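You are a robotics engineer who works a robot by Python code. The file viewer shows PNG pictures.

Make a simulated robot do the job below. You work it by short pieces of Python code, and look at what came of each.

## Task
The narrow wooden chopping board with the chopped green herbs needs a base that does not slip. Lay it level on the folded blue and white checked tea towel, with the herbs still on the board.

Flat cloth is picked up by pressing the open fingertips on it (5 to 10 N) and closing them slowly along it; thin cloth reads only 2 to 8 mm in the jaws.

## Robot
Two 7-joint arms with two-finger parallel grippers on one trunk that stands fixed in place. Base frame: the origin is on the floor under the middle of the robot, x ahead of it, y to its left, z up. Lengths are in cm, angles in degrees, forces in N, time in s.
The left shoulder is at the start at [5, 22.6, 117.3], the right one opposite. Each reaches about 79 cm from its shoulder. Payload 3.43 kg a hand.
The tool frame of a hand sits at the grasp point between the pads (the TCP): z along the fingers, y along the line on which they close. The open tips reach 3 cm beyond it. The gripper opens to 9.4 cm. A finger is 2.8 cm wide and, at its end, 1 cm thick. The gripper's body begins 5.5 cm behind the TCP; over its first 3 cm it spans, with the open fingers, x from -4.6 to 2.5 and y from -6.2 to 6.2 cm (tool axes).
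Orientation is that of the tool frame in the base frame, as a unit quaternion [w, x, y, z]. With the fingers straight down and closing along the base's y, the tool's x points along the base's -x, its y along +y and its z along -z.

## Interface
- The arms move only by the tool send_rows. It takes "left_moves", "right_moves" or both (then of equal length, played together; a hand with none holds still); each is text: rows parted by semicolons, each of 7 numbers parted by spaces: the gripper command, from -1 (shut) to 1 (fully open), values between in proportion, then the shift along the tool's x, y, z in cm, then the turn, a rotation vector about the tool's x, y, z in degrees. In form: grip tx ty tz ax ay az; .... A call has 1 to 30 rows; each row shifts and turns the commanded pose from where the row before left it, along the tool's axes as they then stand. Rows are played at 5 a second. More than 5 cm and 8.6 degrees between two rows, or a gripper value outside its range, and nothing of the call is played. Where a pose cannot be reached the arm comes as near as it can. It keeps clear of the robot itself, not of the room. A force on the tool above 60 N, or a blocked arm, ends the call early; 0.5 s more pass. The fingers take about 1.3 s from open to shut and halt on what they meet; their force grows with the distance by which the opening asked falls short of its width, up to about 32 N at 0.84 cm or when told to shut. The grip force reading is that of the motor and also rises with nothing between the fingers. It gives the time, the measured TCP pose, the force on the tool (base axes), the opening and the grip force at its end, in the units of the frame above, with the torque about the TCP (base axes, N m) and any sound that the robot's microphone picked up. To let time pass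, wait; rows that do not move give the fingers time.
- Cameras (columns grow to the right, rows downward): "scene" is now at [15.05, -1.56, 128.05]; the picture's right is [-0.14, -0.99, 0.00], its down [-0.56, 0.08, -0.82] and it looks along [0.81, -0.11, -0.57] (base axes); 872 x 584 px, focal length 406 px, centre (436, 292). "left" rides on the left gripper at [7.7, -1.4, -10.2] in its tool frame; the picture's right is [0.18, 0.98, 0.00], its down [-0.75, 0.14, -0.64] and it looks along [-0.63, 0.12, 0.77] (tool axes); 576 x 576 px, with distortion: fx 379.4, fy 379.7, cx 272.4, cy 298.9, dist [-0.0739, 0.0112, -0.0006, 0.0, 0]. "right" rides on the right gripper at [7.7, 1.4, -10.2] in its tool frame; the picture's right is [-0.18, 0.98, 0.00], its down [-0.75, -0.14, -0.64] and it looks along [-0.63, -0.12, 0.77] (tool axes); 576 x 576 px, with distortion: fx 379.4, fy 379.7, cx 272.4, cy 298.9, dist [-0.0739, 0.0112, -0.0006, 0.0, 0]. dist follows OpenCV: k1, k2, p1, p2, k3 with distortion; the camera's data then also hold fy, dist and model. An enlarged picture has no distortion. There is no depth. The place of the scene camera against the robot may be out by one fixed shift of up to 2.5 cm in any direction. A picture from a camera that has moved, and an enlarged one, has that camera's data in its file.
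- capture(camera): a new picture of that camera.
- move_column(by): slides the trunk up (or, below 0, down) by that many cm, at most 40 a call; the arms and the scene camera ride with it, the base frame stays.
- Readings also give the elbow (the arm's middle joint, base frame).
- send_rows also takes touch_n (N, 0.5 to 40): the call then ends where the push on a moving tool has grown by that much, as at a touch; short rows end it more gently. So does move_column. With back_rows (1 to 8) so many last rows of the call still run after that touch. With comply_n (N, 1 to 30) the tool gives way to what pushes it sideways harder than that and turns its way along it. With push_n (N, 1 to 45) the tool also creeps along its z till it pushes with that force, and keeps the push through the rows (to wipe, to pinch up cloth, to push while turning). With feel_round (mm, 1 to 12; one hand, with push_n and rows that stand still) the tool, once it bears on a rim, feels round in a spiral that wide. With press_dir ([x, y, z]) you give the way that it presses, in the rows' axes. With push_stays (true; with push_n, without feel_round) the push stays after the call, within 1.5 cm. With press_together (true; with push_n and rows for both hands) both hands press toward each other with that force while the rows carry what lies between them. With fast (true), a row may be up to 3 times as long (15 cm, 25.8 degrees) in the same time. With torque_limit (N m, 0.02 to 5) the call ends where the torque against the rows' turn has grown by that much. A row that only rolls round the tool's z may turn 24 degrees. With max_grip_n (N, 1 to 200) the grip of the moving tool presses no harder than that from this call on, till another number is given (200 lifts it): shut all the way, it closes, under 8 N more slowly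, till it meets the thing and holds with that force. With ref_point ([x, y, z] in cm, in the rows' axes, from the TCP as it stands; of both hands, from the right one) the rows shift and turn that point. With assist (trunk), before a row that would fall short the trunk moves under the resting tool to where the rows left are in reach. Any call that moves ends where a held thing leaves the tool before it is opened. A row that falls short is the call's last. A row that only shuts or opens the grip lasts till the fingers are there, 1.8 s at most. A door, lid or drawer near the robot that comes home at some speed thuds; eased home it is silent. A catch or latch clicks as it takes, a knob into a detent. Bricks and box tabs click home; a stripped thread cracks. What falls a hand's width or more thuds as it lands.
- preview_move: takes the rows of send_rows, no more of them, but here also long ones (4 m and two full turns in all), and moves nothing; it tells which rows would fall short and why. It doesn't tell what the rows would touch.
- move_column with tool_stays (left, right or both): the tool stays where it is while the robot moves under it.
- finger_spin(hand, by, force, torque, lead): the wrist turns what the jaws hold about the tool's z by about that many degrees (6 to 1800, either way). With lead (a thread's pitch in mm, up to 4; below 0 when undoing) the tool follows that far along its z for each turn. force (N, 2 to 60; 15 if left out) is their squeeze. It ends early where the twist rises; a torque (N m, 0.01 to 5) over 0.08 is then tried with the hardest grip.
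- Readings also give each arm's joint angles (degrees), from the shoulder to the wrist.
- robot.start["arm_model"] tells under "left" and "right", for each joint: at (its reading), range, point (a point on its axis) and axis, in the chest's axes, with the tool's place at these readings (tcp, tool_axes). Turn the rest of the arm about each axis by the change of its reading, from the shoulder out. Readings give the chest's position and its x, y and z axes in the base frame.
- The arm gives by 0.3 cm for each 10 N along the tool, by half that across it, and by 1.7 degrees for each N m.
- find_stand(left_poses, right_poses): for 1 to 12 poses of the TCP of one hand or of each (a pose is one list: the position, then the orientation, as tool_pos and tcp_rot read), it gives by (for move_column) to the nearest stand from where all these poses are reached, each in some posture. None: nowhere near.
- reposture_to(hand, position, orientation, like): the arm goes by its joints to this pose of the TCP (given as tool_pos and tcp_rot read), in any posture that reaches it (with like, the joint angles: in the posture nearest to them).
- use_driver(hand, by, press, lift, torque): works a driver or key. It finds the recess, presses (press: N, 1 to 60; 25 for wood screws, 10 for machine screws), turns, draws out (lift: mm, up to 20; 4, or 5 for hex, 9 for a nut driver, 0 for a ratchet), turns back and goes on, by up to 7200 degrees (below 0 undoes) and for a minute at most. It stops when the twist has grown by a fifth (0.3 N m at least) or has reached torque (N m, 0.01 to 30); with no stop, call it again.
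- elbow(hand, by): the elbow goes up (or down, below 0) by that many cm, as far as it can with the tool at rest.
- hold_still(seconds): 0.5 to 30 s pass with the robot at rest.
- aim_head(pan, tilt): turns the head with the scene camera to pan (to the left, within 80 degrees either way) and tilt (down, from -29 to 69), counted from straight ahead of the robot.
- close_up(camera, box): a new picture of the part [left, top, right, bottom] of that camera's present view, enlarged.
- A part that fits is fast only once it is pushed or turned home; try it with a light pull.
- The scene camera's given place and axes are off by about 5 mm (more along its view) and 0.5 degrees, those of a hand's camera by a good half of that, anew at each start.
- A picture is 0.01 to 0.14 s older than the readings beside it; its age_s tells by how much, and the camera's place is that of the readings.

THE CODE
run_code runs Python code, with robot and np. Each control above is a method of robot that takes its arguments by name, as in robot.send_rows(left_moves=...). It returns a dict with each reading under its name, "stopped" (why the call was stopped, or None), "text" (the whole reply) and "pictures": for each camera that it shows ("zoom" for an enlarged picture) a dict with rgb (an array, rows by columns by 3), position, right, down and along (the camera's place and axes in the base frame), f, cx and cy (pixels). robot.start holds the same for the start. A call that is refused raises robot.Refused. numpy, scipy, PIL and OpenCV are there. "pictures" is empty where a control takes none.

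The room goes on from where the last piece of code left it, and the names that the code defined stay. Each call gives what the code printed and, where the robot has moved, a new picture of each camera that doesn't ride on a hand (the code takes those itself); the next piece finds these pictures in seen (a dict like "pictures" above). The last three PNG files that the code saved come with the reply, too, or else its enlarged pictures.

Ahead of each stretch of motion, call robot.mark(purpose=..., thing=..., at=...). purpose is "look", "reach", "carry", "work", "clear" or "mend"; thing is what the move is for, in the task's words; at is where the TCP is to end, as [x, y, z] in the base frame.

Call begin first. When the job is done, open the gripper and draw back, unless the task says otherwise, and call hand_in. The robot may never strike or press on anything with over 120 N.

Request:
begin()

```text
The code runs in /workdir/runs/start0.
clock: 0.0
left_tool_pos: [47.77, 14.05, 119.48]
left_tcp_rot: [0.0, 0.001, 1.0, 0.0]
left_ft_force: [0.9, 0.2, 0.6]
left_ft_torque: [0.01, 0.01, 0.0]
left_opening: 9.4
left_gripper_force: 0.2
left_joint angles: [123.6, 28.4, -101.1, 79.9, -62.0, 100.4, -128.8]
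left_elbow: [28.37, 35.6, 132.29]
right_tool_pos: [27.47, -49.91, 111.85]
right_tcp_rot: [0.0, 0.0, 1.0, -0.001]
right_ft_force: [-0.5, -0.4, 0.1]
right_ft_torque: [0.0, 0.0, -0.04]
right_opening: 9.39
right_gripper_force: 0.1
right_joint angles: [106.7, -5.5, 77.7, 109.1, 69.6, 97.1, 73.3]
right_elbow: [33.87, -21.45, 126.58]
trunk travel left (down, up): [-20.0, 6.7]
chest position: [-0.0, -0.08, 117.32]
chest axes: [[1.0, -0.0002, 0.0], [0.0002, 1.0, 0.0], [0.0, 0.0, 1.0]]
head pan, tilt: [-8.0, 34.8]
at 0 s; pictures: scene
```

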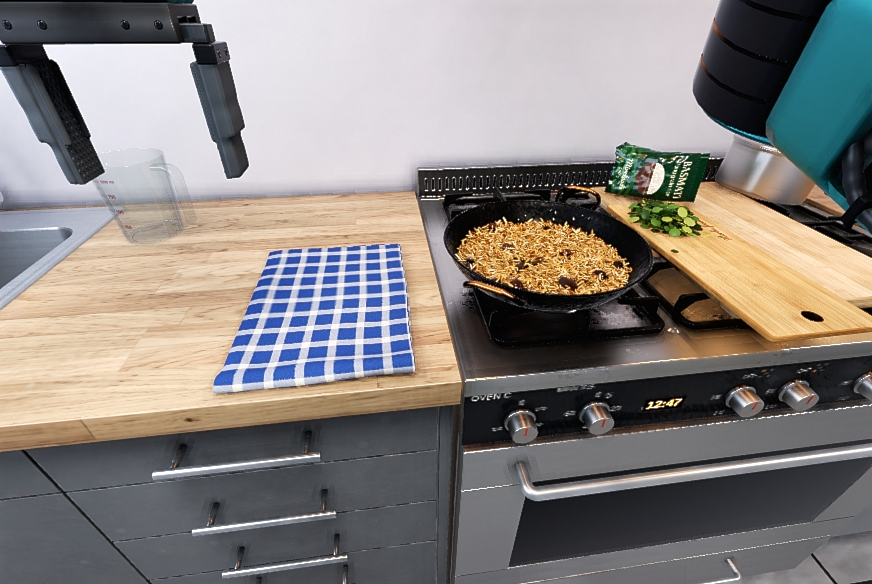

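```python
from PIL import Image
import json
print(robot.start.keys())
p=robot.start['pictures']['scene']
print({k:v for k,v in p.items() if k!='rgb'})
print(robot.start['arm_model'])
r=robot.close_up(camera='scene',box=[580,130,872,370])
z1=r['pictures']['zoom']
print({k:v for k,v in z1.items() if k!='rgb'}, z1['rgb'].shape)
Image.fromarray(z1['rgb']).save('z1.png')
r=robot.close_up(camera='scene',box=[190,210,470,420])
z2=r['pictures']['zoom']
Image.fromarray(z2['rgb']).save('z2.png')
r=robot.capture(camera='right')
c1=r['pictures']['right']
print({k:v for k,v in c1.items() if k!='rgb'})
Image.fromarray(c1['rgb']).save('c1.png')
```

```text
dict_keys(['stopped', 'text', 'clock', 'left_tool_pos', 'left_tcp_rot', 'left_ft_force', 'left_ft_torque', 'left_opening', 'left_gripper_force', 'left_joint angles', 'left_elbow', 'right_tool_pos', 'right_tcp_rot', 'right_ft_force', 'right_ft_torque', 'right_opening', 'right_gripper_force', 'right_joint angles', 'right_elbow', 'trunk travel left (down, up)', 'chest position', 'chest axes', 'head pan, tilt', 'pictures', 'arm_model'])
{'position': array([ 15.05,  -1.56, 128.05]), 'right': array([-0.1395, -0.9902,  0.    ]), 'down': array([-0.5648,  0.0796, -0.8214]), 'along': array([ 0.8133, -0.1146, -0.5704]), 'f': 405.5, 'cx': 436.0, 'cy': 292.0, 'age_s': 0.043}
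{'left': {'at': [123.57, 28.44, -101.15, 79.93, -61.99, 100.41, -128.83], 'range': [[-66.0, 170.0], [-23.0, 147.0], [-147.0, 147.0], [2.0, 144.0], [-164.0, 164.0], [-115.0, 115.0], [-172.0, 172.0]], 'point': [[5.0, 16.12, 0.0], [5.0, 22.56, 0.0], [11.68, 26.9, 4.43], [28.25, 35.3, 14.97], [35.32, 29.34, 17.59], [47.65, 14.02, 21.2], [47.65, 14.02, 15.7]], 'axis': [[0.0, -1.0, 0.0], [-0.553, 0.0, 0.8332], [-0.7327, -0.4762, -0.4862], [0.4658, 0.17, -0.8684], [-0.6167, 0.7662, -0.1808], [0.779, 0.627, -0.0001], [0.0, 0.0002, 1.0]], 'slides': [False, False, False, False, False, False, False], 'tcp': [47.65, 14.02, 2.2], 'tool_axes': [[-1.0, 0.0, 0.0], [0.0, 1.0, -0.0002], [0.0, -0.0002, -1.0]]}, 'right': {'at': [106.74, -5.49, 77.7, 109.07, 69.57, 97.14, 73.29], 'range': [[-66.0, 170.0], [-23.0, 147.0], [-147.0, 147.0], [2.0, 144.0], [-164.0, 164.0], [-115.0, 115.0], [-172.0, 172.0]], 'point': [[5.0, -16.12, 0.0], [5.0, -22.56, 0.0], [13.69, -21.69, 2.61], [34.02, -21.6, 9.17], [33.16, -31.0, 11.04], [27.46, -50.0, 13.52], [27.46, -50.0, 8.02]], 'axis': [[0.0, -1.0, 0.0], [0.288, 0.0, -0.9576], [0.9532, 0.0957, 0.2867], [0.3009, -0.212, -0.9298], [-0.2849, -0.9504, 0.1245], [0.9579, -0.2871, 0.0001], [0.0, -0.0003, -1.0]], 'slides': [False, False, False, False, False, False, False], 'tcp': [27.46, -50.0, -5.48], 'tool_axes': [[-1.0, -0.0005, 0.0], [-0.0005, 1.0, -0.0003], [0.0, -0.0003, -1.0]]}}
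{'position': array([ 15.05,  -1.56, 128.05]), 'right': array([-0.1395, -0.9902,  0.    ]), 'down': array([-0.5648,  0.0796, -0.8214]), 'along': array([ 0.8133, -0.1146, -0.5704]), 'f': 986.8, 'cx': -188.9, 'cy': 394.2, 'age_s': 0.043} (584, 872, 3)
{'position': array([ 19.65, -48.54, 121.91]), 'right': array([1.84e-01, 9.83e-01, 2.00e-04]), 'down': array([ 0.7534, -0.1412,  0.6422]), 'along': array([ 0.6313, -0.118 , -0.7665]), 'f': 379.4, 'cx': 272.4, 'cy': 298.9, 'fy': 379.7, 'dist': array([-0.0739,  0.0112, -0.0006,  0.    ,  0.    ]), 'model': 'radial', 'age_s': 0.047}
at 0 s; pictures: z1.png, z2.png, c1.png
```

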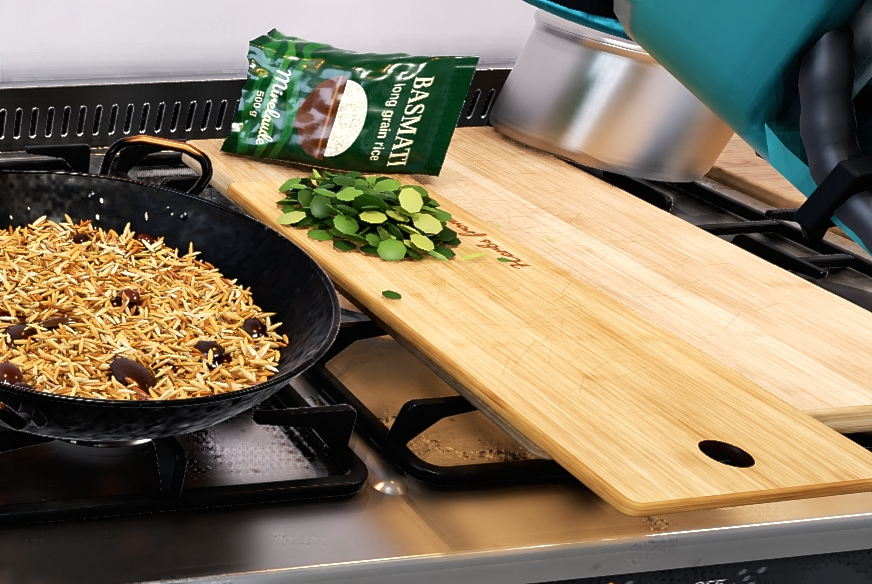

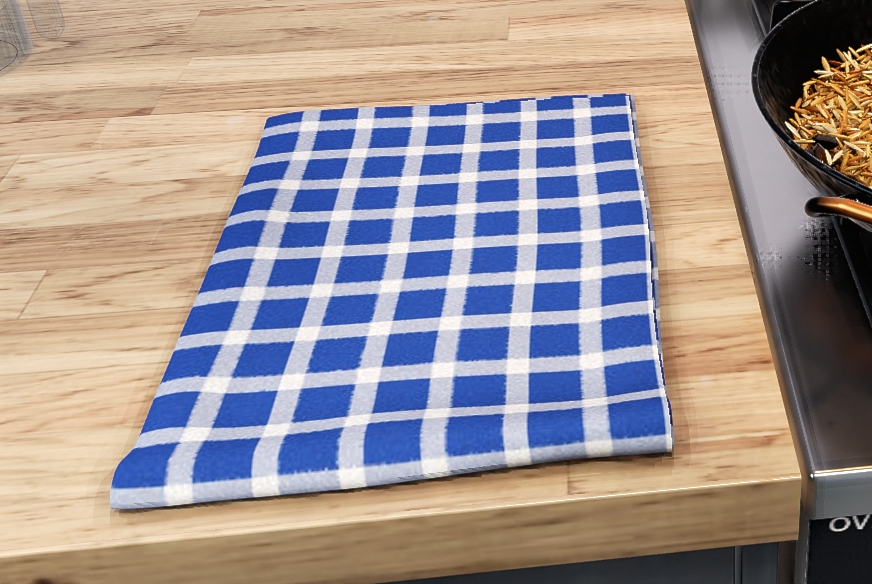

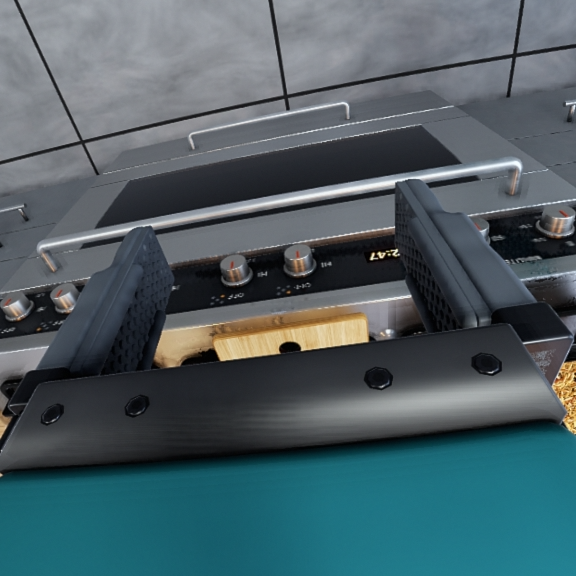

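```python
S0=robot.start['pictures']['scene']
r=robot.capture(camera='left')
cl=r['pictures']['left']
Image.fromarray(cl['rgb']).save('cl.png')
robot.mark(purpose='look',thing='narrow chopping board',at=[27.47,-49.91,111.85])
r=robot.aim_head(pan=-38,tilt=36)
print(r['text'])
r=robot.capture(camera='scene'); S1=r['pictures']['scene']
print({k:v for k,v in S1.items() if k!='rgb'})
Image.fromarray(S1['rgb']).save('s1.png')
```

```text
clock: 1.4
left_tool_pos: [47.77, 14.05, 119.48]
left_tcp_rot: [0.0, 0.001, 1.0, 0.0]
left_ft_force: [0.2, 0.8, 0.0]
left_ft_torque: [-0.02, 0.0, 0.01]
left_opening: 9.4
left_gripper_force: 0.1
left_joint angles: [123.6, 28.4, -101.1, 79.9, -62.0, 100.4, -128.8]
left_elbow: [28.37, 35.6, 132.29]
right_tool_pos: [27.48, -49.91, 111.85]
right_tcp_rot: [0.0, 0.0, 1.0, -0.001]
right_ft_force: [0.0, 0.2, 0.1]
right_ft_torque: [0.03, -0.01, -0.01]
right_opening: 9.39
right_gripper_force: 0.1
right_joint angles: [106.7, -5.5, 77.7, 109.1, 69.6, 97.1, 73.3]
right_elbow: [33.87, -21.45, 126.58]
trunk travel left (down, up): [-20.0, 6.7]
chest position: [-0.0, -0.08, 117.32]
chest axes: [[1.0, 0.0, 0.0], [0.0, 1.0, 0.0], [0.0, 0.0, 1.0]]
head pan, tilt: [-38.0, 36.0]
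{'position': array([ 12.72,  -6.81, 127.81]), 'right': array([-0.6154, -0.7882,  0.    ]), 'down': array([-0.4631,  0.3616, -0.8092]), 'along': array([ 0.6378, -0.498 , -0.5875]), 'f': 405.5, 'cx': 436.0, 'cy': 292.0, 'age_s': 0.021}
at 1 s; pictures: scene, cl.png, s1.png
```

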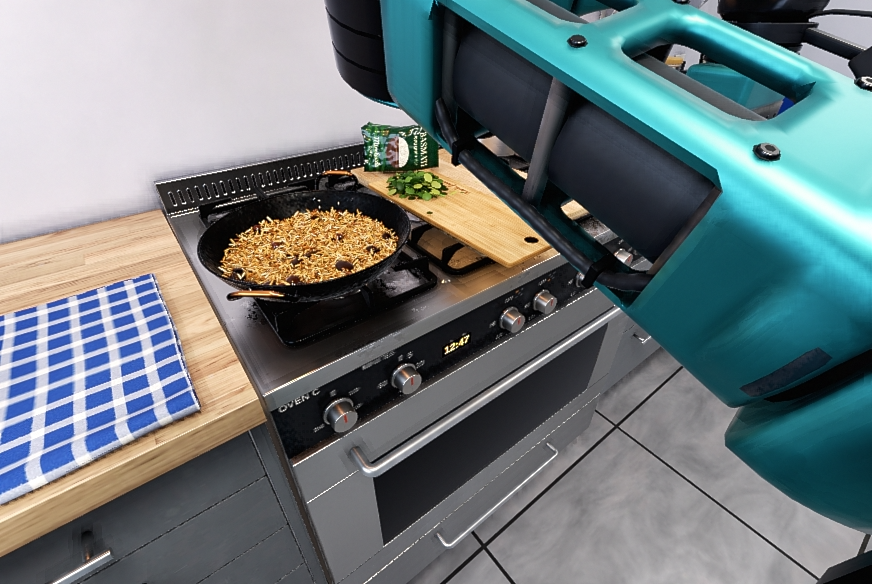

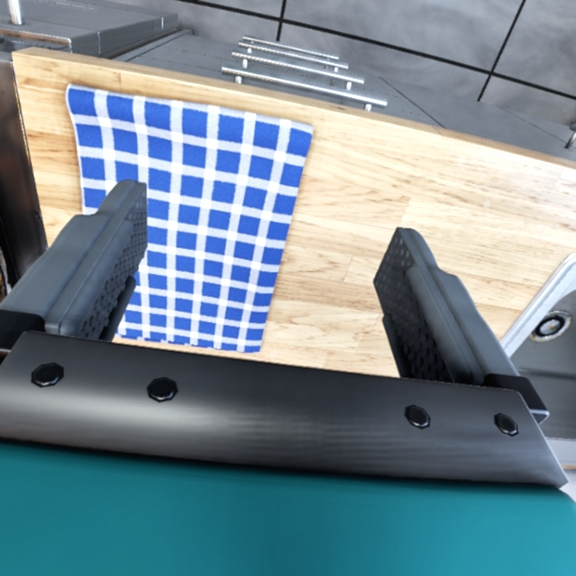

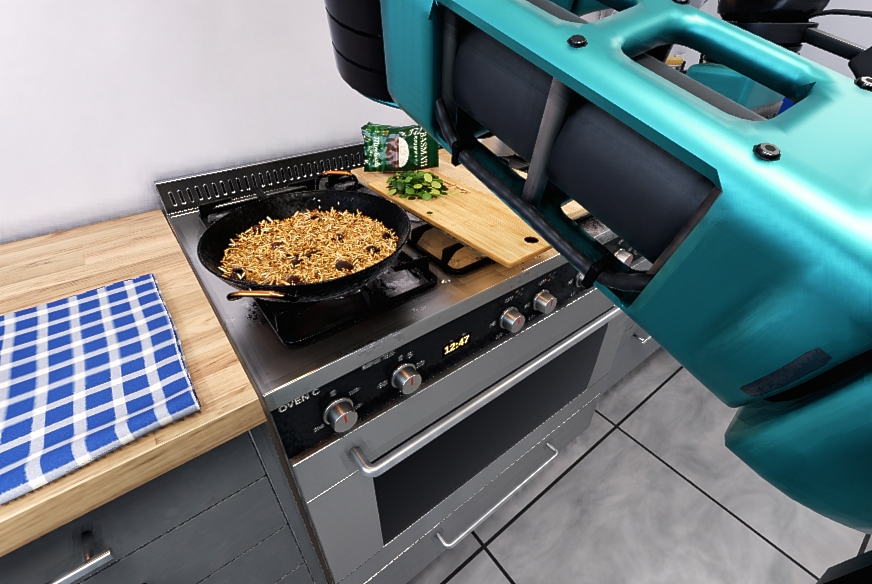

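```python
def zoom(cam,box,name):
    r=robot.close_up(camera=cam,box=box); z=r['pictures']['zoom']
    Image.fromarray(z['rgb']).save(name); print(name,{k:v for k,v in z.items() if k!='rgb'},z['rgb'].shape)
    return z
z3=zoom('right',[190,230,410,450],'z3.png')
z4=zoom('scene',[330,110,600,290],'z4.png')
z5=zoom('left',[20,50,350,380],'z5.png')
```

```text
z3.png {'position': array([ 19.66, -48.54, 121.91]), 'right': array([1.838e-01, 9.830e-01, 2.000e-04]), 'down': array([ 0.7534, -0.141 ,  0.6423]), 'along': array([ 0.6313, -0.1179, -0.7664]), 'f': 974.1, 'cx': 214.9, 'cy': 179.1, 'age_s': 0.024} (576, 576, 3)
z4.png {'position': array([ 12.72,  -6.81, 127.81]), 'right': array([-0.6154, -0.7882,  0.    ]), 'down': array([-0.4631,  0.3616, -0.8092]), 'along': array([ 0.6378, -0.498 , -0.5875]), 'f': 1309.7, 'cx': 342.3, 'cy': 589.1, 'age_s': 0.021} (584, 872, 3)
z5.png {'position': array([ 40.01,  12.45, 129.58]), 'right': array([-0.1827,  0.9832, -0.0013]), 'down': array([0.7535, 0.1409, 0.6422]), 'along': array([ 0.6315,  0.1164, -0.7665]), 'f': 625.8, 'cx': 443.5, 'cy': 436.8, 'age_s': 0.044} (576, 576, 3)
at 1 s; pictures: z3.png, z4.png, z5.png
```

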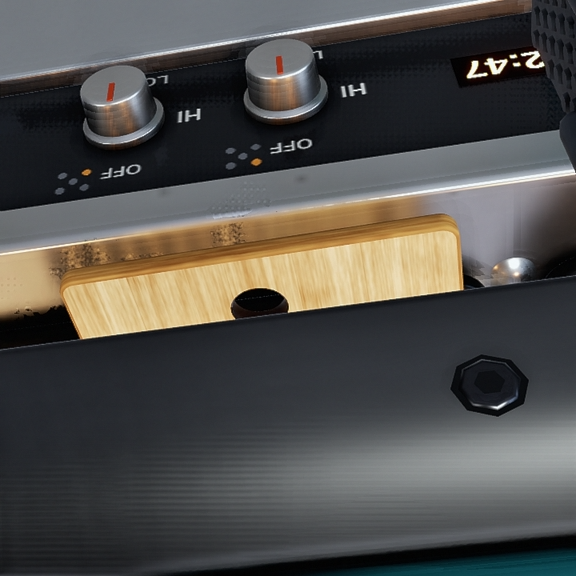

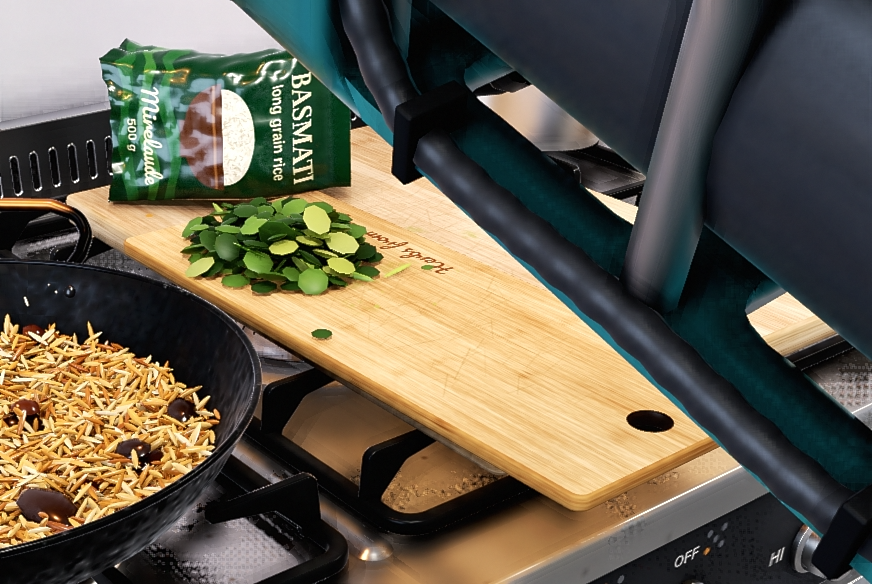

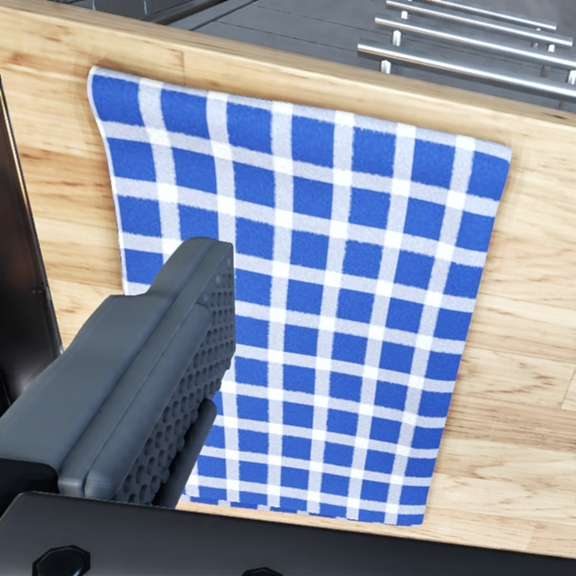

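```python
import cv2
def ray(c,u,v):
    if 'dist' in c and c.get('dist') is not None:
        K=np.array([[c['f'],0,c['cx']],[0,c.get('fy',c['f']),c['cy']],[0,0,1]])
        x,y=cv2.undistortPoints(np.array([[[u,v]]],float),K,np.array(c['dist']))[0,0]
    else:
        x=(u-c['cx'])/c['f']; y=(v-c['cy'])/c['f']
    d=np.array(c['along'])+x*np.array(c['right'])+y*np.array(c['down'])
    return np.array(c['position'],float),d/np.linalg.norm(d)
def tri(*obs):
    A=np.zeros((3,3));b=np.zeros(3);R=[]
    for c,u,v in obs:
        o,d=ray(c,u,v);M=np.eye(3)-np.outer(d,d);A+=M;b+=M@o;R.append((o,M))
    p=np.linalg.solve(A,b)
    return p.round(2),[round(float(np.linalg.norm(M@(p-o))),2) for o,M in R]
def onz(c,u,v,z):
    o,d=ray(c,u,v);return (o+d*(z-o[2])/d[2]).round(2)
def proj(c,p):
    q=np.array(p)-c['position'];x=q@c['right']/(q@c['along']);y=q@c['down']/(q@c['along'])
    if c.get('dist') is not None:
        k=c['dist'];r2=x*x+y*y;s=1+k[0]*r2+k[1]*r2*r2;x*=s;y*=s
    return np.array([c['cx']+c['f']*x,c['cy']+c.get('fy',c['f'])*y])
print('hole',tri((z1,726,453),(z3,260,305)),tri((z4,650,421),(z3,260,305)),tri((z4,650,421),(z1,726,453)))
print('corner L',tri((z1,632,505),(z3,459,227)),tri((z4,581,501),(z3,459,227)))
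print('towel near right',tri((z2,673,450),(z5,92,67)))
print('towel near left',tri((z2,112,506),(z5,512,147)))
print('towel far left',tri((z2,268,116),(z5,422,524)))
print('towel far right',tri((z2,632,94),(z5,184,499)))
print('counter corner',tri((S0,461,379),(cl,12,52)))
```

```text
hole (array([ 46.59, -51.82,  97.48]), [0.39, 0.39]) (array([ 46.47, -51.78,  97.68]), [0.45, 0.45]) (array([ 47.24, -52.4 ,  97.5 ]), [0.08, 0.08])
corner L (array([ 44.06, -44.43,  97.26]), [0.31, 0.31]) (array([ 43.92, -44.44,  97.45]), [0.35, 0.35])
towel near right (array([49.16, -3.99, 92.98]), [0.15, 0.15])
towel near left (array([48.71, 18.13, 93.58]), [0.36, 0.36])
towel far left (array([78.16, 17.74, 94.78]), [0.04, 0.04])
towel far right (array([84.23, -3.8 , 90.7 ]), [0.92, 0.92])
counter corner (array([47.46, -9.04, 92.6 ]), [0.05, 0.05])
at 1 s; pictures: none, as the robot has not moved
```

```python
for z in (96.5,97.4):
    print('z',z)
    for n,c,uv in [('nearL',z1,(632,505)),('hole',z1,(726,453)),('farL',z1,(227,186)),('farL4',z4,(124,240)),('right edge a',z1,(808,413)),('right edge b',z1,(872,452)),('right edge c',z1,(600,290)),('right edge d',z1,(450,203)),('near edge',z1,(872,479)),
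               ('nearL3',z3,(459,227)),('nearR3',z3,(60,286)),('hole3',z3,(260,305)),('Ledge3',z3,(463,288)),('Redge3',z3,(80,337)),
               ('herb near',z1,(392,258)),('herb stray',z1,(391,295)),('herb stray2',z1,(504,260)),('herb left',z1,(279,221)),('herb far',z1,(315,180)),
               ('bag L',z1,(222,152)),('bag R',z1,(438,177)),('big far L',z1,(183,141)),('big far R',z1,(492,127)),('big near',z1,(872,406)),('big near2',z1,(808,412))]:
        print(n,onz(c,*uv,z))
for z in (92,93):
    print('z',z)
    for n,c,uv in [('nr',z2,(673,450)),('nl',z2,(112,506)),('fl',z2,(268,116)),('fr',z2,(632,94)),('nr',z5,(92,67)),('nl',z5,(512,147)),('fl',z5,(422,524)),('fr',z5,(184,499)),('cc',S0,(461,379)),('cl',S0,(0,428)),('wall',S0,(414,191)),('wall',S0,(120,203)),('jug',S0,(155,240))]:
        print(n,onz(c,*uv,z))
```

```text
z 96.5
nearL [ 45.23 -45.81  96.5 ]
hole [ 48.18 -53.92  96.5 ]
farL [ 84.46 -45.16  96.5 ]
farL4 [ 85.46 -45.8   96.5 ]
right edge a [ 50.67 -61.5   96.5 ]
right edge b [ 47.2  -61.47  96.5 ]
right edge c [ 64.72 -61.22  96.5 ]
right edge d [ 78.91 -60.72  96.5 ]
near edge [ 45.31 -59.26  96.5 ]
nearL3 [ 44.37 -44.34  96.5 ]
nearR3 [ 44.66 -59.12  96.5 ]
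hole3 [ 47.07 -51.91  96.5 ]
Ledge3 [ 47.55 -44.27  96.5 ]
Redge3 [ 47.59 -59.16  96.5 ]
herb near [ 70.91 -50.47  96.5 ]
herb stray [ 66.02 -47.12  96.5 ]
herb stray2 [ 69.54 -58.01  96.5 ]
herb left [ 77.69 -45.83  96.5 ]
herb far [ 84.62 -52.86  96.5 ]
bag L [ 91.52 -48.31  96.5 ]
bag R [ 83.8 -63.2  96.5]
big far L [ 94.5  -46.14  96.5 ]
big far R [ 93.93 -75.85  96.5 ]
big near [ 50.75 -65.63  96.5 ]
big near2 [ 50.75 -61.59  96.5 ]
z 97.4
nearL [ 44.37 -44.55  97.4 ]
hole [ 47.23 -52.43  97.4 ]
farL [ 82.48 -43.91  97.4 ]
farL4 [ 83.37 -44.68  97.4 ]
right edge a [ 49.65 -59.79  97.4 ]
right edge b [ 46.28 -59.76  97.4 ]
right edge c [ 63.3  -59.52  97.4 ]
right edge d [ 77.09 -59.03  97.4 ]
near edge [ 44.45 -57.62  97.4 ]
nearL3 [ 43.49 -44.49  97.4 ]
nearR3 [ 43.78 -58.74  97.4 ]
hole3 [ 46.1  -51.79  97.4 ]
Ledge3 [ 46.56 -44.42  97.4 ]
Redge3 [ 46.6  -58.79  97.4 ]
herb near [ 69.31 -49.07  97.4 ]
herb stray [ 64.57 -45.82  97.4 ]
herb stray2 [ 67.98 -56.4   97.4 ]
herb left [ 75.91 -44.57  97.4 ]
herb far [ 82.64 -51.39  97.4 ]
bag L [ 89.34 -46.97  97.4 ]
bag R [ 81.84 -61.44  97.4 ]
big far L [ 92.23 -44.87  97.4 ]
big far R [ 91.68 -73.73  97.4 ]
big near [ 49.73 -63.8   97.4 ]
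big near2 [ 49.73 -59.88  97.4 ]
z 92
nr [49.98 -3.93 92.  ]
nl [50.06 19.35 92.  ]
fl [83.39 19.37 92.  ]
fr [83.11 -4.4  92.  ]
nr [49.49 -4.58 92.  ]
nl [49.28 18.06 92.  ]
fl [81.24 18.13 92.  ]
fr [81.87 -2.39 92.  ]
cc [48.05 -9.22 92.  ]
cl [48.03 40.07 92.  ]
wall [109.81  -9.51  92.  ]
wall [111.71  57.54  92.  ]
jug [91.2  41.96 92.  ]
z 93
nr [49.01 -3.87 93.  ]
nl [49.09 18.77 93.  ]
fl [81.49 18.79 93.  ]
fr [81.22 -4.33 93.  ]
nr [49.24 -4.13 93.  ]
nl [49.04 17.91 93.  ]
fl [80.15 17.98 93.  ]
fr [80.76 -2.   93.  ]
cc [47.14 -9.   93.  ]
cl [47.12 38.91 93.  ]
wall [107.18  -9.29  93.  ]
wall [109.03  55.9   93.  ]
jug [89.09 40.75 93.  ]
at 1 s; pictures: none, as the robot has not moved
```

```python
from scipy.spatial.transform import Rotation as Ro, Slerp
def q2R(q): return Ro.from_quat([q[1],q[2],q[3],q[0]])
def R2q(R): x,y,z,w=R.as_quat(); return [float(w),float(x),float(y),float(z)]
def axes(x=None,y=None,z=None):
    y=np.array(y,float);z=np.array(z,float);x=np.cross(y,z);return Ro.from_matrix(np.c_[x,y,z])
def rows_from(p0,R0,poses):
    out=[];p=np.array(p0,float);R=R0
    for g,pp,RR in poses:
        t=R.inv().apply(np.array(pp)-p);a=(R.inv()*RR).as_rotvec(degrees=True)
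        out.append(f"{g:.3f} {t[0]:.3f} {t[1]:.3f} {t[2]:.3f} {a[0]:.3f} {a[1]:.3f} {a[2]:.3f}")
        p=np.array(pp,float);R=RR
    return '; '.join(out)
st=robot.hold_still if False else None
pR=np.array([27.48,-49.91,111.85]);RR0=q2R([0,0,1,-0.001])
RA=axes(y=[0,0,1],z=[1,0,0])   # camera on the left
RB=axes(y=[0,0,-1],z=[1,0,0])  # camera on the right
for name,Rg in (('A',RA),('B',RB)):
    print(name,R2q(Rg),(RR0.inv()*Rg).magnitude()*57.3)
    poses=[(0,[37,-52,97],Rg),(0,[46,-52,97],Rg),(0,[45,-52,107],Rg),(0,[45,-20,107],Rg),(0,[45,0,107],Rg),(0,[45.5,7,94],Rg),(0,[37,7,94],Rg)]
    r=robot.preview_move(right_moves=rows_from(pR,RR0,poses))
    print(r['text'])
    print(robot.find_stand(right_poses=[list(map(float,p))+R2q(R) for g,p,R in poses])['text'])
print('stove front top edge')
for n,obs in [('knob3 tip',((S0,750,408),(z3,279,63))),('knob4 tip',((S0,804,401),(z3,110,92))),('stove edge',None)]:
    if obs: print(n,tri(*obs))
for z in (92,92.5,93): print(onz(z3,300,164,z),onz(z3,300,200,z),onz(z1,650,548,z),onz(z1,650,572,z))
```

```text
A [0.5, 0.5, 0.5, 0.5] 120.07502572599176
right hand would fall short: row 4, 5, 6, 7 (row 4: joint 3, 5 at its end (1 is at the shoulder); short by 14.8 cm and 0.0 degrees; the last pose is in reach with the trunk moved by -10.0 cm; with assist the robot looks for a place from which the rows are in reach)
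by: None
B [-0.5, 0.5, -0.5, 0.5] 119.94269711780937
right hand would fall short: row 4, 5, 6, 7 (row 4: joint 3, 5 at its end (1 is at the shoulder); short by 14.8 cm and 0.0 degrees; another posture of the arm reaches the last pose; with assist the robot looks for a place from which the rows are in reach)
by: 0.0
stove front top edge
knob3 tip (array([ 45.79, -50.25,  82.32]), [0.11, 0.11])
knob4 tip (array([ 45.79, -58.66,  82.47]), [0.06, 0.06])
[ 44.15 -49.69  92.  ] [ 46.03 -49.93  92.  ] [ 46.36 -50.29  92.  ] [ 44.8  -48.83  92.  ]
[ 43.74 -49.67  92.5 ] [ 45.59 -49.91  92.5 ] [ 45.93 -49.61  92.5 ] [ 44.39 -48.18  92.5 ]
[ 43.33 -49.65  93.  ] [ 45.15 -49.89  93.  ] [ 45.5  -48.93  93.  ] [ 43.98 -47.52  93.  ]
at 1 s; pictures: scene
```

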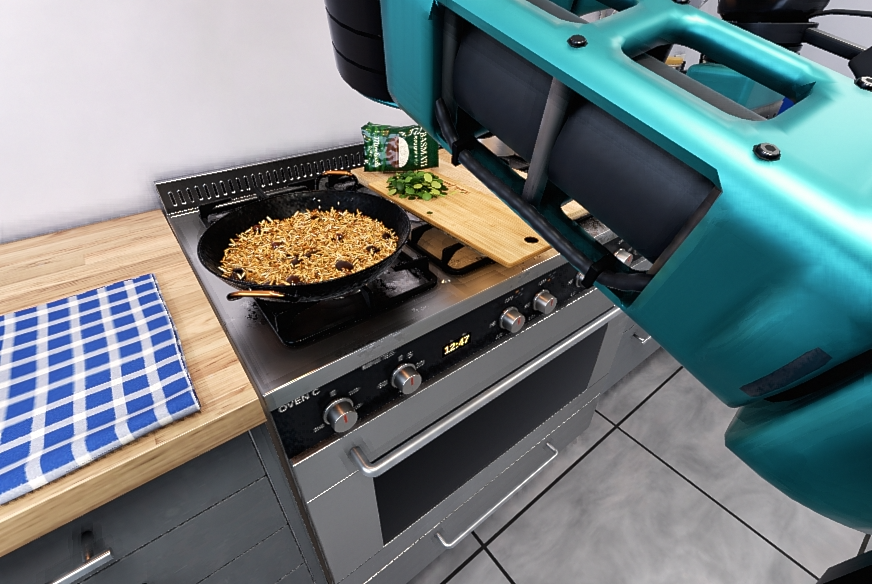

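```python
from scipy.optimize import least_squares
AM=robot.start['arm_model']
def fk(h,q,chest=(0,-0.08,117.32)):
    m=AM[h];R=Ro.identity();t=np.zeros(3);pts=[]
    for i in range(7):
        P=np.array(m['point'][i]);a=np.array(m['axis'][i]);a=a/np.linalg.norm(a)
        pts.append(R.apply(P)+t+chest)
        Ri=Ro.from_rotvec(a*np.radians(q[i]-m['at'][i]))
        t=R.apply(P-Ri.apply(P))+t;R=R*Ri
    T=Ro.from_matrix(np.array(m['tool_axes']).T)
    return R.apply(m['tcp'])+t+chest,R*T,np.array(pts)
lo=np.array(AM['right']['range'])[:,0];hi=np.array(AM['right']['range'])[:,1]
def ik(h,p,R,q0,w=0.002,chest=(0,-0.08,117.32)):
    def f(q):
        pp,RR,_=fk(h,q,chest)
        return np.r_[pp-p,(R.inv()*RR).as_rotvec()*30,w*(q-q0)]
    s=least_squares(f,np.clip(q0,lo+1,hi-1),bounds=(lo,hi),max_nfev=60)
    return s.x,np.linalg.norm(s.fun[:6])
q_now=np.array([106.7,-5.5,77.7,109.1,69.6,97.1,73.3])
print(fk('right',q_now)[0],fk('right',q_now)[2][3])
rng=np.random.default_rng(0)
for name,Rg in (('A',RA),('B',RB)):
  for p in ([46,-52,97],[45.5,7,94]):
    print(name,p);sol=[]
    for k in range(25):
        q,e=ik('right',np.array(p,float),Rg,rng.uniform(lo,hi))
        if e<0.1: sol.append(q)
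    sol.sort(key=lambda q:q[0])
    for q in sol: print('  ',q.round(0),'elbow',fk('right',q)[2][3].round(0))
```

```text
[ 27.45420087 -50.08656212 111.82050277] [ 34.02623387 -21.67468873 126.46968971]
A [46, -52, 97]
   [-41. 107. -17.  99. -72. -60. -94.] elbow [ 12. -52. 122.]
   [-40.  69.  17.  99.  76.  21.  84.] elbow [ -0. -51. 108.]
   [ -36.   64.   18.   99. -114.  -16.  -90.] elbow [ -1. -50. 106.]
   [ -29.   54.   22.   99. -164.   -8.  -49.] elbow [ -2. -48. 101.]
   [-25.  48.  24.  99. -30.   9. 172.] elbow [ -2. -46.  99.]
   [ -12.   30.   35.   99.  -84.   28. -150.] elbow [  1. -39.  92.]
   [   3.   14.   48.   99. -101.   50. -152.] elbow [  8. -32.  88.]
   [ 13.   6.  58.  99.  70. -63.  24.] elbow [ 13. -28.  88.]
   [  19.    3.   63.   99. -114.   69. -159.] elbow [ 16. -26.  89.]
   [  21.    2.   65.   99. -116.   71. -160.] elbow [ 17. -26.  89.]
   [ 28.  93. -71.  99. -83. -44. -99.] elbow [  6. -53. 117.]
   [ 29.  -1.  72.  99.  58. -79.  16.] elbow [ 20. -24.  91.]
   [ 37.  93. -80.  99. -83. -44. -99.] elbow [  6. -53. 117.]
   [  41.   -4.   84.   99. -132.   89. -172.] elbow [ 25. -23.  94.]
   [  77.   93. -118.   99.   95.   41.   81.] elbow [  5. -53. 116.]
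   [  83.    7.  124.   99.    1. -109.  -33.] elbow [ 35. -28. 113.]
   [  84.   93. -125.   99.   95.   41.   81.] elbow [  5. -53. 116.]
   [  85.   94. -126.   99.   95.   41.   81.] elbow [  5. -53. 116.]
   [  88.   94. -128.   99.  -85.  -41.  -99.] elbow [  5. -53. 116.]
   [ 109.   96. -147.   99.   93.   38.   81.] elbow [  4. -53. 115.]
   [109.  32. 147.  99. 143.  98. 112.] elbow [ 29. -40. 124.]
   [109.  32. 147.  99. 143.  98. 112.] elbow [ 29. -40. 124.]
   [170.  85. 143.  99.  99.  47.  82.] elbow [  7. -53. 118.]
A [45.5, 7, 94]
   [ -8. -23. -38.  95.  83.  35. -20.] elbow [  3. -10.  90.]
   [ -8. -23. -38.  95.  83.  35. -20.] elbow [  3. -10.  90.]
   [  1. -14. -48.  95.  95.  48. -21.] elbow [  7. -14.  88.]
   [  3. -12. -50.  95. -82. -51. 160.] elbow [  8. -15.  88.]
   [  8.  -8. -55.  95. 103.  58. -19.] elbow [ 10. -17.  88.]
   [ 10.  -7. -57.  95. 104.  60. -18.] elbow [ 11. -17.  88.]
   [ 27.   1. -74.  95. 119.  77. -11.] elbow [ 19. -21.  90.]
   [ 32.   2. -79.  95. -57. -82. 172.] elbow [ 21. -22.  92.]
   [ 32.   2. -79.  95. -57. -82. 172.] elbow [ 21. -22.  92.]
   [ 39.   3. -86.  95. 129.  88.  -4.] elbow [ 24. -22.  94.]
   [ 50.   3. -97.  95. 139.  96.   4.] elbow [ 28. -22.  97.]
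   [  91.  -20. -139.   95. -164.  107.   52.] elbow [ 33. -11. 116.]
   [  91.  -20. -139.   95. -164.  107.   52.] elbow [ 33. -11. 116.]
B [46, -52, 97]
   [-44.  73.  17.  99.  81.  26. -98.] elbow [  1. -52. 110.]
   [-28.  52.  23.  99.  -3.   8. -32.] elbow [ -2. -47. 100.]
   [-27.  51.  23.  99. -11.   8. -25.] elbow [ -2. -47. 100.]
   [-27.  50.  23.  99. 164.  -8. 160.] elbow [ -2. -46. 100.]
   [-27.  50.  23.  99. 164.  -8. 160.] elbow [ -2. -46. 100.]
   [-27.  50.  23.  99. 164.  -8. 160.] elbow [ -2. -46. 100.]
   [-25.  48.  24.  99. 150.  -9. 172.] elbow [ -2. -46.  99.]
   [-22.  44.  27.  99. -55.  13.  13.] elbow [ -1. -44.  97.]
   [-22.  43.  27.  99. -59.  14.  16.] elbow [ -1. -44.  96.]
   [-20.  40.  29.  99. -67.  17.  22.] elbow [ -1. -43.  95.]
   [ -17.   37.   30.   99.  106.  -20. -154.] elbow [ -0. -42.  94.]
   [ -7.  95. -39.  99.  99.  47. -98.] elbow [  7. -53. 118.]
   [ -3.  19.  43.  99. -96.  43.  30.] elbow [  5. -34.  89.]
   [  15.    5.   59.   99.   69.  -64. -157.] elbow [ 14. -27.  88.]
   [ 35.  93. -78.  99. -83. -44.  81.] elbow [  6. -53. 117.]
   [  78.    4.  119.   99.    9. -108.  153.] elbow [ 34. -27. 110.]
   [  78.   93. -119.   99.   95.   41.  -99.] elbow [  5. -53. 116.]
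   [  91.   94. -131.   99.  -85.  -40.   81.] elbow [  4. -53. 116.]
   [ 99.  21. 139.  99. 157. 105. -55.] elbow [ 33. -35. 120.]
   [ 100.   95. -139.   99.  -86.  -39.   81.] elbow [  4. -53. 116.]
   [109.  32. 147.  99. -37. -97. 112.] elbow [ 29. -40. 124.]
   [109.  33. 147.  99. 143.  97. -68.] elbow [ 29. -40. 124.]
B [45.5, 7, 94]
   [ -8. -23. -38.  95. -97. -35. -21.] elbow [  3. -10.  90.]
   [ -8. -23. -38.  95.  83.  35. 159.] elbow [  3. -10.  90.]
   [ -5. -19. -42.  95. -92. -40. -21.] elbow [  4. -11.  89.]
   [  0. -14. -47.  95. -85. -48. -21.] elbow [  7. -14.  88.]
   [  7.  -9. -54.  95. -79. -56. -19.] elbow [ 10. -16.  88.]
   [ 13.  -5. -60.  95. -73. -63. -17.] elbow [ 13. -18.  88.]
   [ 20.  -1. -67.  95. -67. -70. -14.] elbow [ 16. -20.  89.]
   [ 28.   1. -75.  95. -60. -78. -10.] elbow [ 20. -21.  91.]
   [ 34.   3. -81.  95. -55. -84.  -7.] elbow [ 22. -22.  92.]
   [ 38.   3. -85.  95. -52. -87.  -4.] elbow [ 24. -22.  93.]
   [ 40.   3. -88.  95. -50. -89.  -3.] elbow [ 25. -22.  94.]
   [ 41.   3. -88.  95. -49. -90.  -2.] elbow [ 25. -22.  94.]
   [ 42.   3. -89.  95. -48. -90.  -2.] elbow [ 25. -22.  95.]
   [ 45.   3. -92.  95. -45. -92.   0.] elbow [ 26. -22.  96.]
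   [  54.    2. -102.   95.  144.   99. -172.] elbow [ 29. -22.  99.]
   [  94.  -23. -142.   95.   21. -105.   56.] elbow [ 33. -10. 118.]
at 1 s; pictures: none, as the robot has not moved
```

```python
def line(ps,step=3):
    out=[np.array(ps[0],float)]
    for a,b in zip(ps[:-1],ps[1:]):
        a=np.array(a,float);b=np.array(b,float);n=int(np.ceil(np.linalg.norm(b-a)/step))
        out+=[a+(b-a)*k/n for k in range(1,n+1)]
    return out
path=line([[37,-52,97],[46,-52,97],[45,-52,107],[47,-22,107],[46,0,106],[45.5,7,98],[45.5,7,94],[37,7,94]],3)
for name,Rg,q0 in (('A',RA,[-12,30,35,99,-84,28,-150]),('B',RB,[-12,30,35,99,-84,28,30]),('A2',RA,[-36,64,18,99,66,16,90]),('B2',RB,[-36,64,18,99,66,16,-90])):
    q=np.array(q0,float);print(name)
    for i,p in enumerate(path):
        q,e=ik('right',p,Rg,q,w=0.004)
        if i%3==0 or e>0.1: print('  ',p.round(0),q.round(0),round(e,2),fk('right',q)[2][3].round(0))
robot.mark(purpose='look',thing='pan between board and towel',at=[27.47,-49.91,111.85])
z6=zoom('scene',[180,150,430,320],'z6.png')
im=Image.fromarray(S0['rgb']).crop((430,170,680,337)).resize((1000,668),Image.LANCZOS);im.save('z7.png')
```

```text
A
   [ 37. -52.  97.] [ -25.   21.   48.  109.  -77.   36. -156.] 0.0 [ -5. -35.  92.]
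   [ 46. -52.  97.] [ -11.   29.   35.   99.  -85.   29. -150.] 0.0 [  1. -38.  92.]
   [ 45. -52. 104.] [ -14.   36.   39.  108.  -98.   30. -127.] 0.0 [  1. -42.  94.]
   [ 45. -47. 107.] [ -11.   32.   37.  119. -118.   35. -109.] 0.0 [  2. -40.  92.]
   [ 46. -38. 107.] [  -5.   20.   28.  130. -139.   42. -101.] 0.0 [  4. -34.  89.]
   [ 46. -30. 107.] [  -2.    6.   16.  137. -158.   47.  -99.] 0.0 [  6. -26.  87.]
   [ 47. -22. 107.] [   0.  -23.   11.  138. -164.   49. -124.] 0.82 [  7. -11.  89.]
   [ 47. -19. 107.] [  -3.  -23.    7.  137. -164.   45. -124.] 2.12 [  6. -11.  89.]
   [ 47. -16. 107.] [  -6.  -23.    3.  136. -164.   40. -125.] 3.4 [  4. -11.  89.]
   [ 47. -14. 107.] [  -9.  -23.   -1.  134. -164.   36. -126.] 4.63 [  3. -11.  89.]
   [ 46. -11. 106.] [ -11.  -23.   -5.  133. -164.   31. -127.] 5.81 [  2. -11.  90.]
   [ 46.  -8. 106.] [ -13.  -23.   -9.  130. -164.   26. -129.] 6.94 [  1. -10.  90.]
   [ 46.  -6. 106.] [ -15.  -23.  -13.  128. -164.   21. -130.] 8.01 [ -0. -10.  90.]
   [ 46.  -3. 106.] [ -16.  -23.  -16.  125. -164.   16. -132.] 9.03 [ -1. -10.  90.]
   [ 46.   0. 106.] [ -17.  -23.  -20.  122. -164.   11. -134.] 10.02 [ -1. -10.  90.]
   [ 46.   2. 104.] [ -19.  -23.  -22.  118. -164.    6. -135.] 9.87 [ -2. -10.  90.]
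   [ 46.   4. 102.] [ -19.  -23.  -23.  113. -164.    1. -136.] 9.74 [ -2. -10.  91.]
   [ 46.   5. 100.] [ -14.  -23.  -32.   99. -126.  -23. -172.] 7.29 [ -0. -10.  90.]
   [46.  7. 98.] [ -12.  -23.  -34.   94. -125.  -28. -172.] 6.46 [  1. -10.  90.]
   [46.  7. 96.] [ -11.  -23.  -34.   92. -124.  -29. -172.] 5.4 [  1. -10.  90.]
   [46.  7. 94.] [ -11.  -23.  -34.   90. -124.  -30. -172.] 4.35 [  1. -10.  90.]
   [43.  7. 94.] [ -18.  -23.  -36.   95. -127.  -29. -172.] 4.01 [ -2. -10.  91.]
   [40.  7. 94.] [ -24.  -23.  -38.   99. -130.  -29. -172.] 3.48 [ -5. -10.  92.]
   [37.  7. 94.] [ -31.  -23.  -40.  103. -134.  -29. -172.] 2.77 [ -8. -10.  93.]
B
   [ 37. -52.  97.] [-25.  21.  48. 109. -77.  36.  24.] 0.0 [ -5. -35.  92.]
   [ 46. -52.  97.] [-11.  29.  35.  99. -85.  29.  30.] 0.0 [  1. -38.  92.]
   [ 45. -52. 104.] [-14.  36.  39. 108. -98.  30.  53.] 0.0 [  1. -42.  94.]
   [ 45. -47. 107.] [ -11.   32.   37.  119. -118.   35.   71.] 0.0 [  2. -40.  92.]
   [ 46. -38. 107.] [  -5.   20.   28.  130. -139.   42.   80.] 0.0 [  4. -34.  89.]
   [ 46. -30. 107.] [  -2.    6.   16.  137. -158.   47.   81.] 0.0 [  6. -26.  87.]
   [ 47. -22. 107.] [   0.  -23.   11.  138. -164.   49.   56.] 0.83 [  7. -11.  89.]
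   [ 47. -19. 107.] [  -3.  -23.    7.  137. -164.   45.   56.] 2.13 [  6. -11.  89.]
   [ 47. -16. 107.] [  -6.  -23.    3.  136. -164.   40.   55.] 3.4 [  4. -11.  89.]
   [ 47. -14. 107.] [  -9.  -23.   -1.  134. -164.   36.   54.] 4.63 [  3. -11.  89.]
   [ 46. -11. 106.] [ -11.  -23.   -5.  133. -164.   31.   53.] 5.82 [  2. -11.  90.]
   [ 46.  -8. 106.] [ -13.  -23.   -9.  130. -164.   26.   51.] 6.94 [  1. -10.  90.]
   [ 46.  -6. 106.] [ -15.  -23.  -13.  128. -164.   21.   50.] 8.01 [ -0. -10.  90.]
   [ 46.  -3. 106.] [ -16.  -23.  -16.  125. -164.   16.   48.] 9.04 [ -1. -10.  90.]
   [ 46.   0. 106.] [ -17.  -23.  -20.  122. -164.   11.   46.] 10.03 [ -1. -10.  90.]
   [ 46.   2. 104.] [ -19.  -23.  -22.  118. -164.    6.   45.] 9.87 [ -2. -10.  90.]
   [ 46.   4. 102.] [ -19.  -23.  -23.  113. -164.    1.   44.] 9.74 [ -2. -10.  91.]
   [46.  7. 98.] [ -6. -23. -42. 100. -86. -39. -32.] 0.0 [  4. -10.  90.]
   [43.  7. 94.] [ -9. -17. -45.  98. -93. -42. -21.] 0.0 [  2. -12.  89.]
A2
   [ 37. -52.  97.] [-64.  56.  38. 109.  56.  23.  99.] 0.0 [ -9. -49. 109.]
   [ 46. -52.  97.] [-35.  63.  19.  99.  62.  15.  92.] 0.0 [ -1. -50. 105.]
   [ 45. -52. 104.] [-44.  62.  38. 108.  64.   3.  95.] 0.0 [ -3. -50. 107.]
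   [ 45. -47. 107.] [-27.  49.  34. 119.  48. -17.  99.] 0.0 [ -2. -46.  99.]
   [ 46. -38. 107.] [-13.  34.  23. 130.  30. -32. 103.] 0.0 [  1. -40.  93.]
   [ 46. -30. 107.] [ -5.  21.  10. 137.  12. -42. 103.] 0.0 [  4. -34.  89.]
   [ 47. -22. 107.] [ -1.   7.  -4. 138.  -6. -47. 101.] 0.0 [  7. -26.  87.]
   [ 47. -14. 107.] [ -2.  -8. -18. 135. -25. -46. 100.] 0.0 [  6. -18.  87.]
   [ 46.  -6. 106.] [ -6. -21. -29. 127. -45. -40. 103.] 0.0 [  4. -11.  89.]
   [ 46.   2. 104.] [ -6. -23. -38. 115. -66. -39. 123.] 0.0 [  4. -10.  90.]
   [46.  7. 98.] [ -6. -22. -42. 100. -86. -40. 148.] 0.0 [  4. -10.  90.]
   [43.  7. 94.] [ -9. -17. -45.  98. -93. -42. 159.] 0.0 [  2. -12.  89.]
B2
   [ 37. -52.  97.] [-64.  56.  38. 109.  56.  23. -81.] 0.0 [ -9. -49. 109.]
   [ 46. -52.  97.] [-35.  63.  19.  99.  62.  15. -88.] 0.0 [ -1. -50. 105.]
   [ 45. -52. 104.] [-44.  62.  38. 108.  64.   3. -85.] 0.0 [ -3. -50. 107.]
   [ 45. -47. 107.] [-27.  49.  34. 119.  48. -17. -81.] 0.0 [ -2. -46.  99.]
   [ 46. -38. 107.] [-13.  34.  23. 130.  30. -32. -77.] 0.0 [  1. -40.  93.]
   [ 46. -30. 107.] [ -5.  21.  10. 137.  12. -42. -77.] 0.0 [  4. -34.  89.]
   [ 47. -22. 107.] [ -1.   7.  -4. 138.  -6. -47. -79.] 0.0 [  7. -26.  87.]
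   [ 47. -14. 107.] [ -2.  -8. -18. 135. -25. -46. -80.] 0.0 [  6. -18.  87.]
   [ 46.  -6. 106.] [ -6. -21. -29. 127. -45. -40. -77.] 0.0 [  4. -11.  89.]
   [ 46.   2. 104.] [ -6. -23. -38. 115. -66. -40. -57.] 0.0 [  4. -10.  90.]
   [46.  7. 98.] [ -6. -22. -42. 100. -86. -40. -32.] 0.0 [  4. -10.  90.]
   [43.  7. 94.] [ -9. -17. -45.  98. -93. -42. -21.] 0.0 [  2. -12.  89.]
z6.png {'position': array([ 12.72,  -6.81, 127.81]), 'right': array([-0.6154, -0.7882,  0.    ]), 'down': array([-0.4631,  0.3616, -0.8092]), 'along': array([ 0.6378, -0.498 , -0.5875]), 'f': 1393.1, 'cx': 886.0, 'cy': 487.8, 'age_s': 0.021} (584, 872, 3)
at 1 s; pictures: z6.png, z7.png
```

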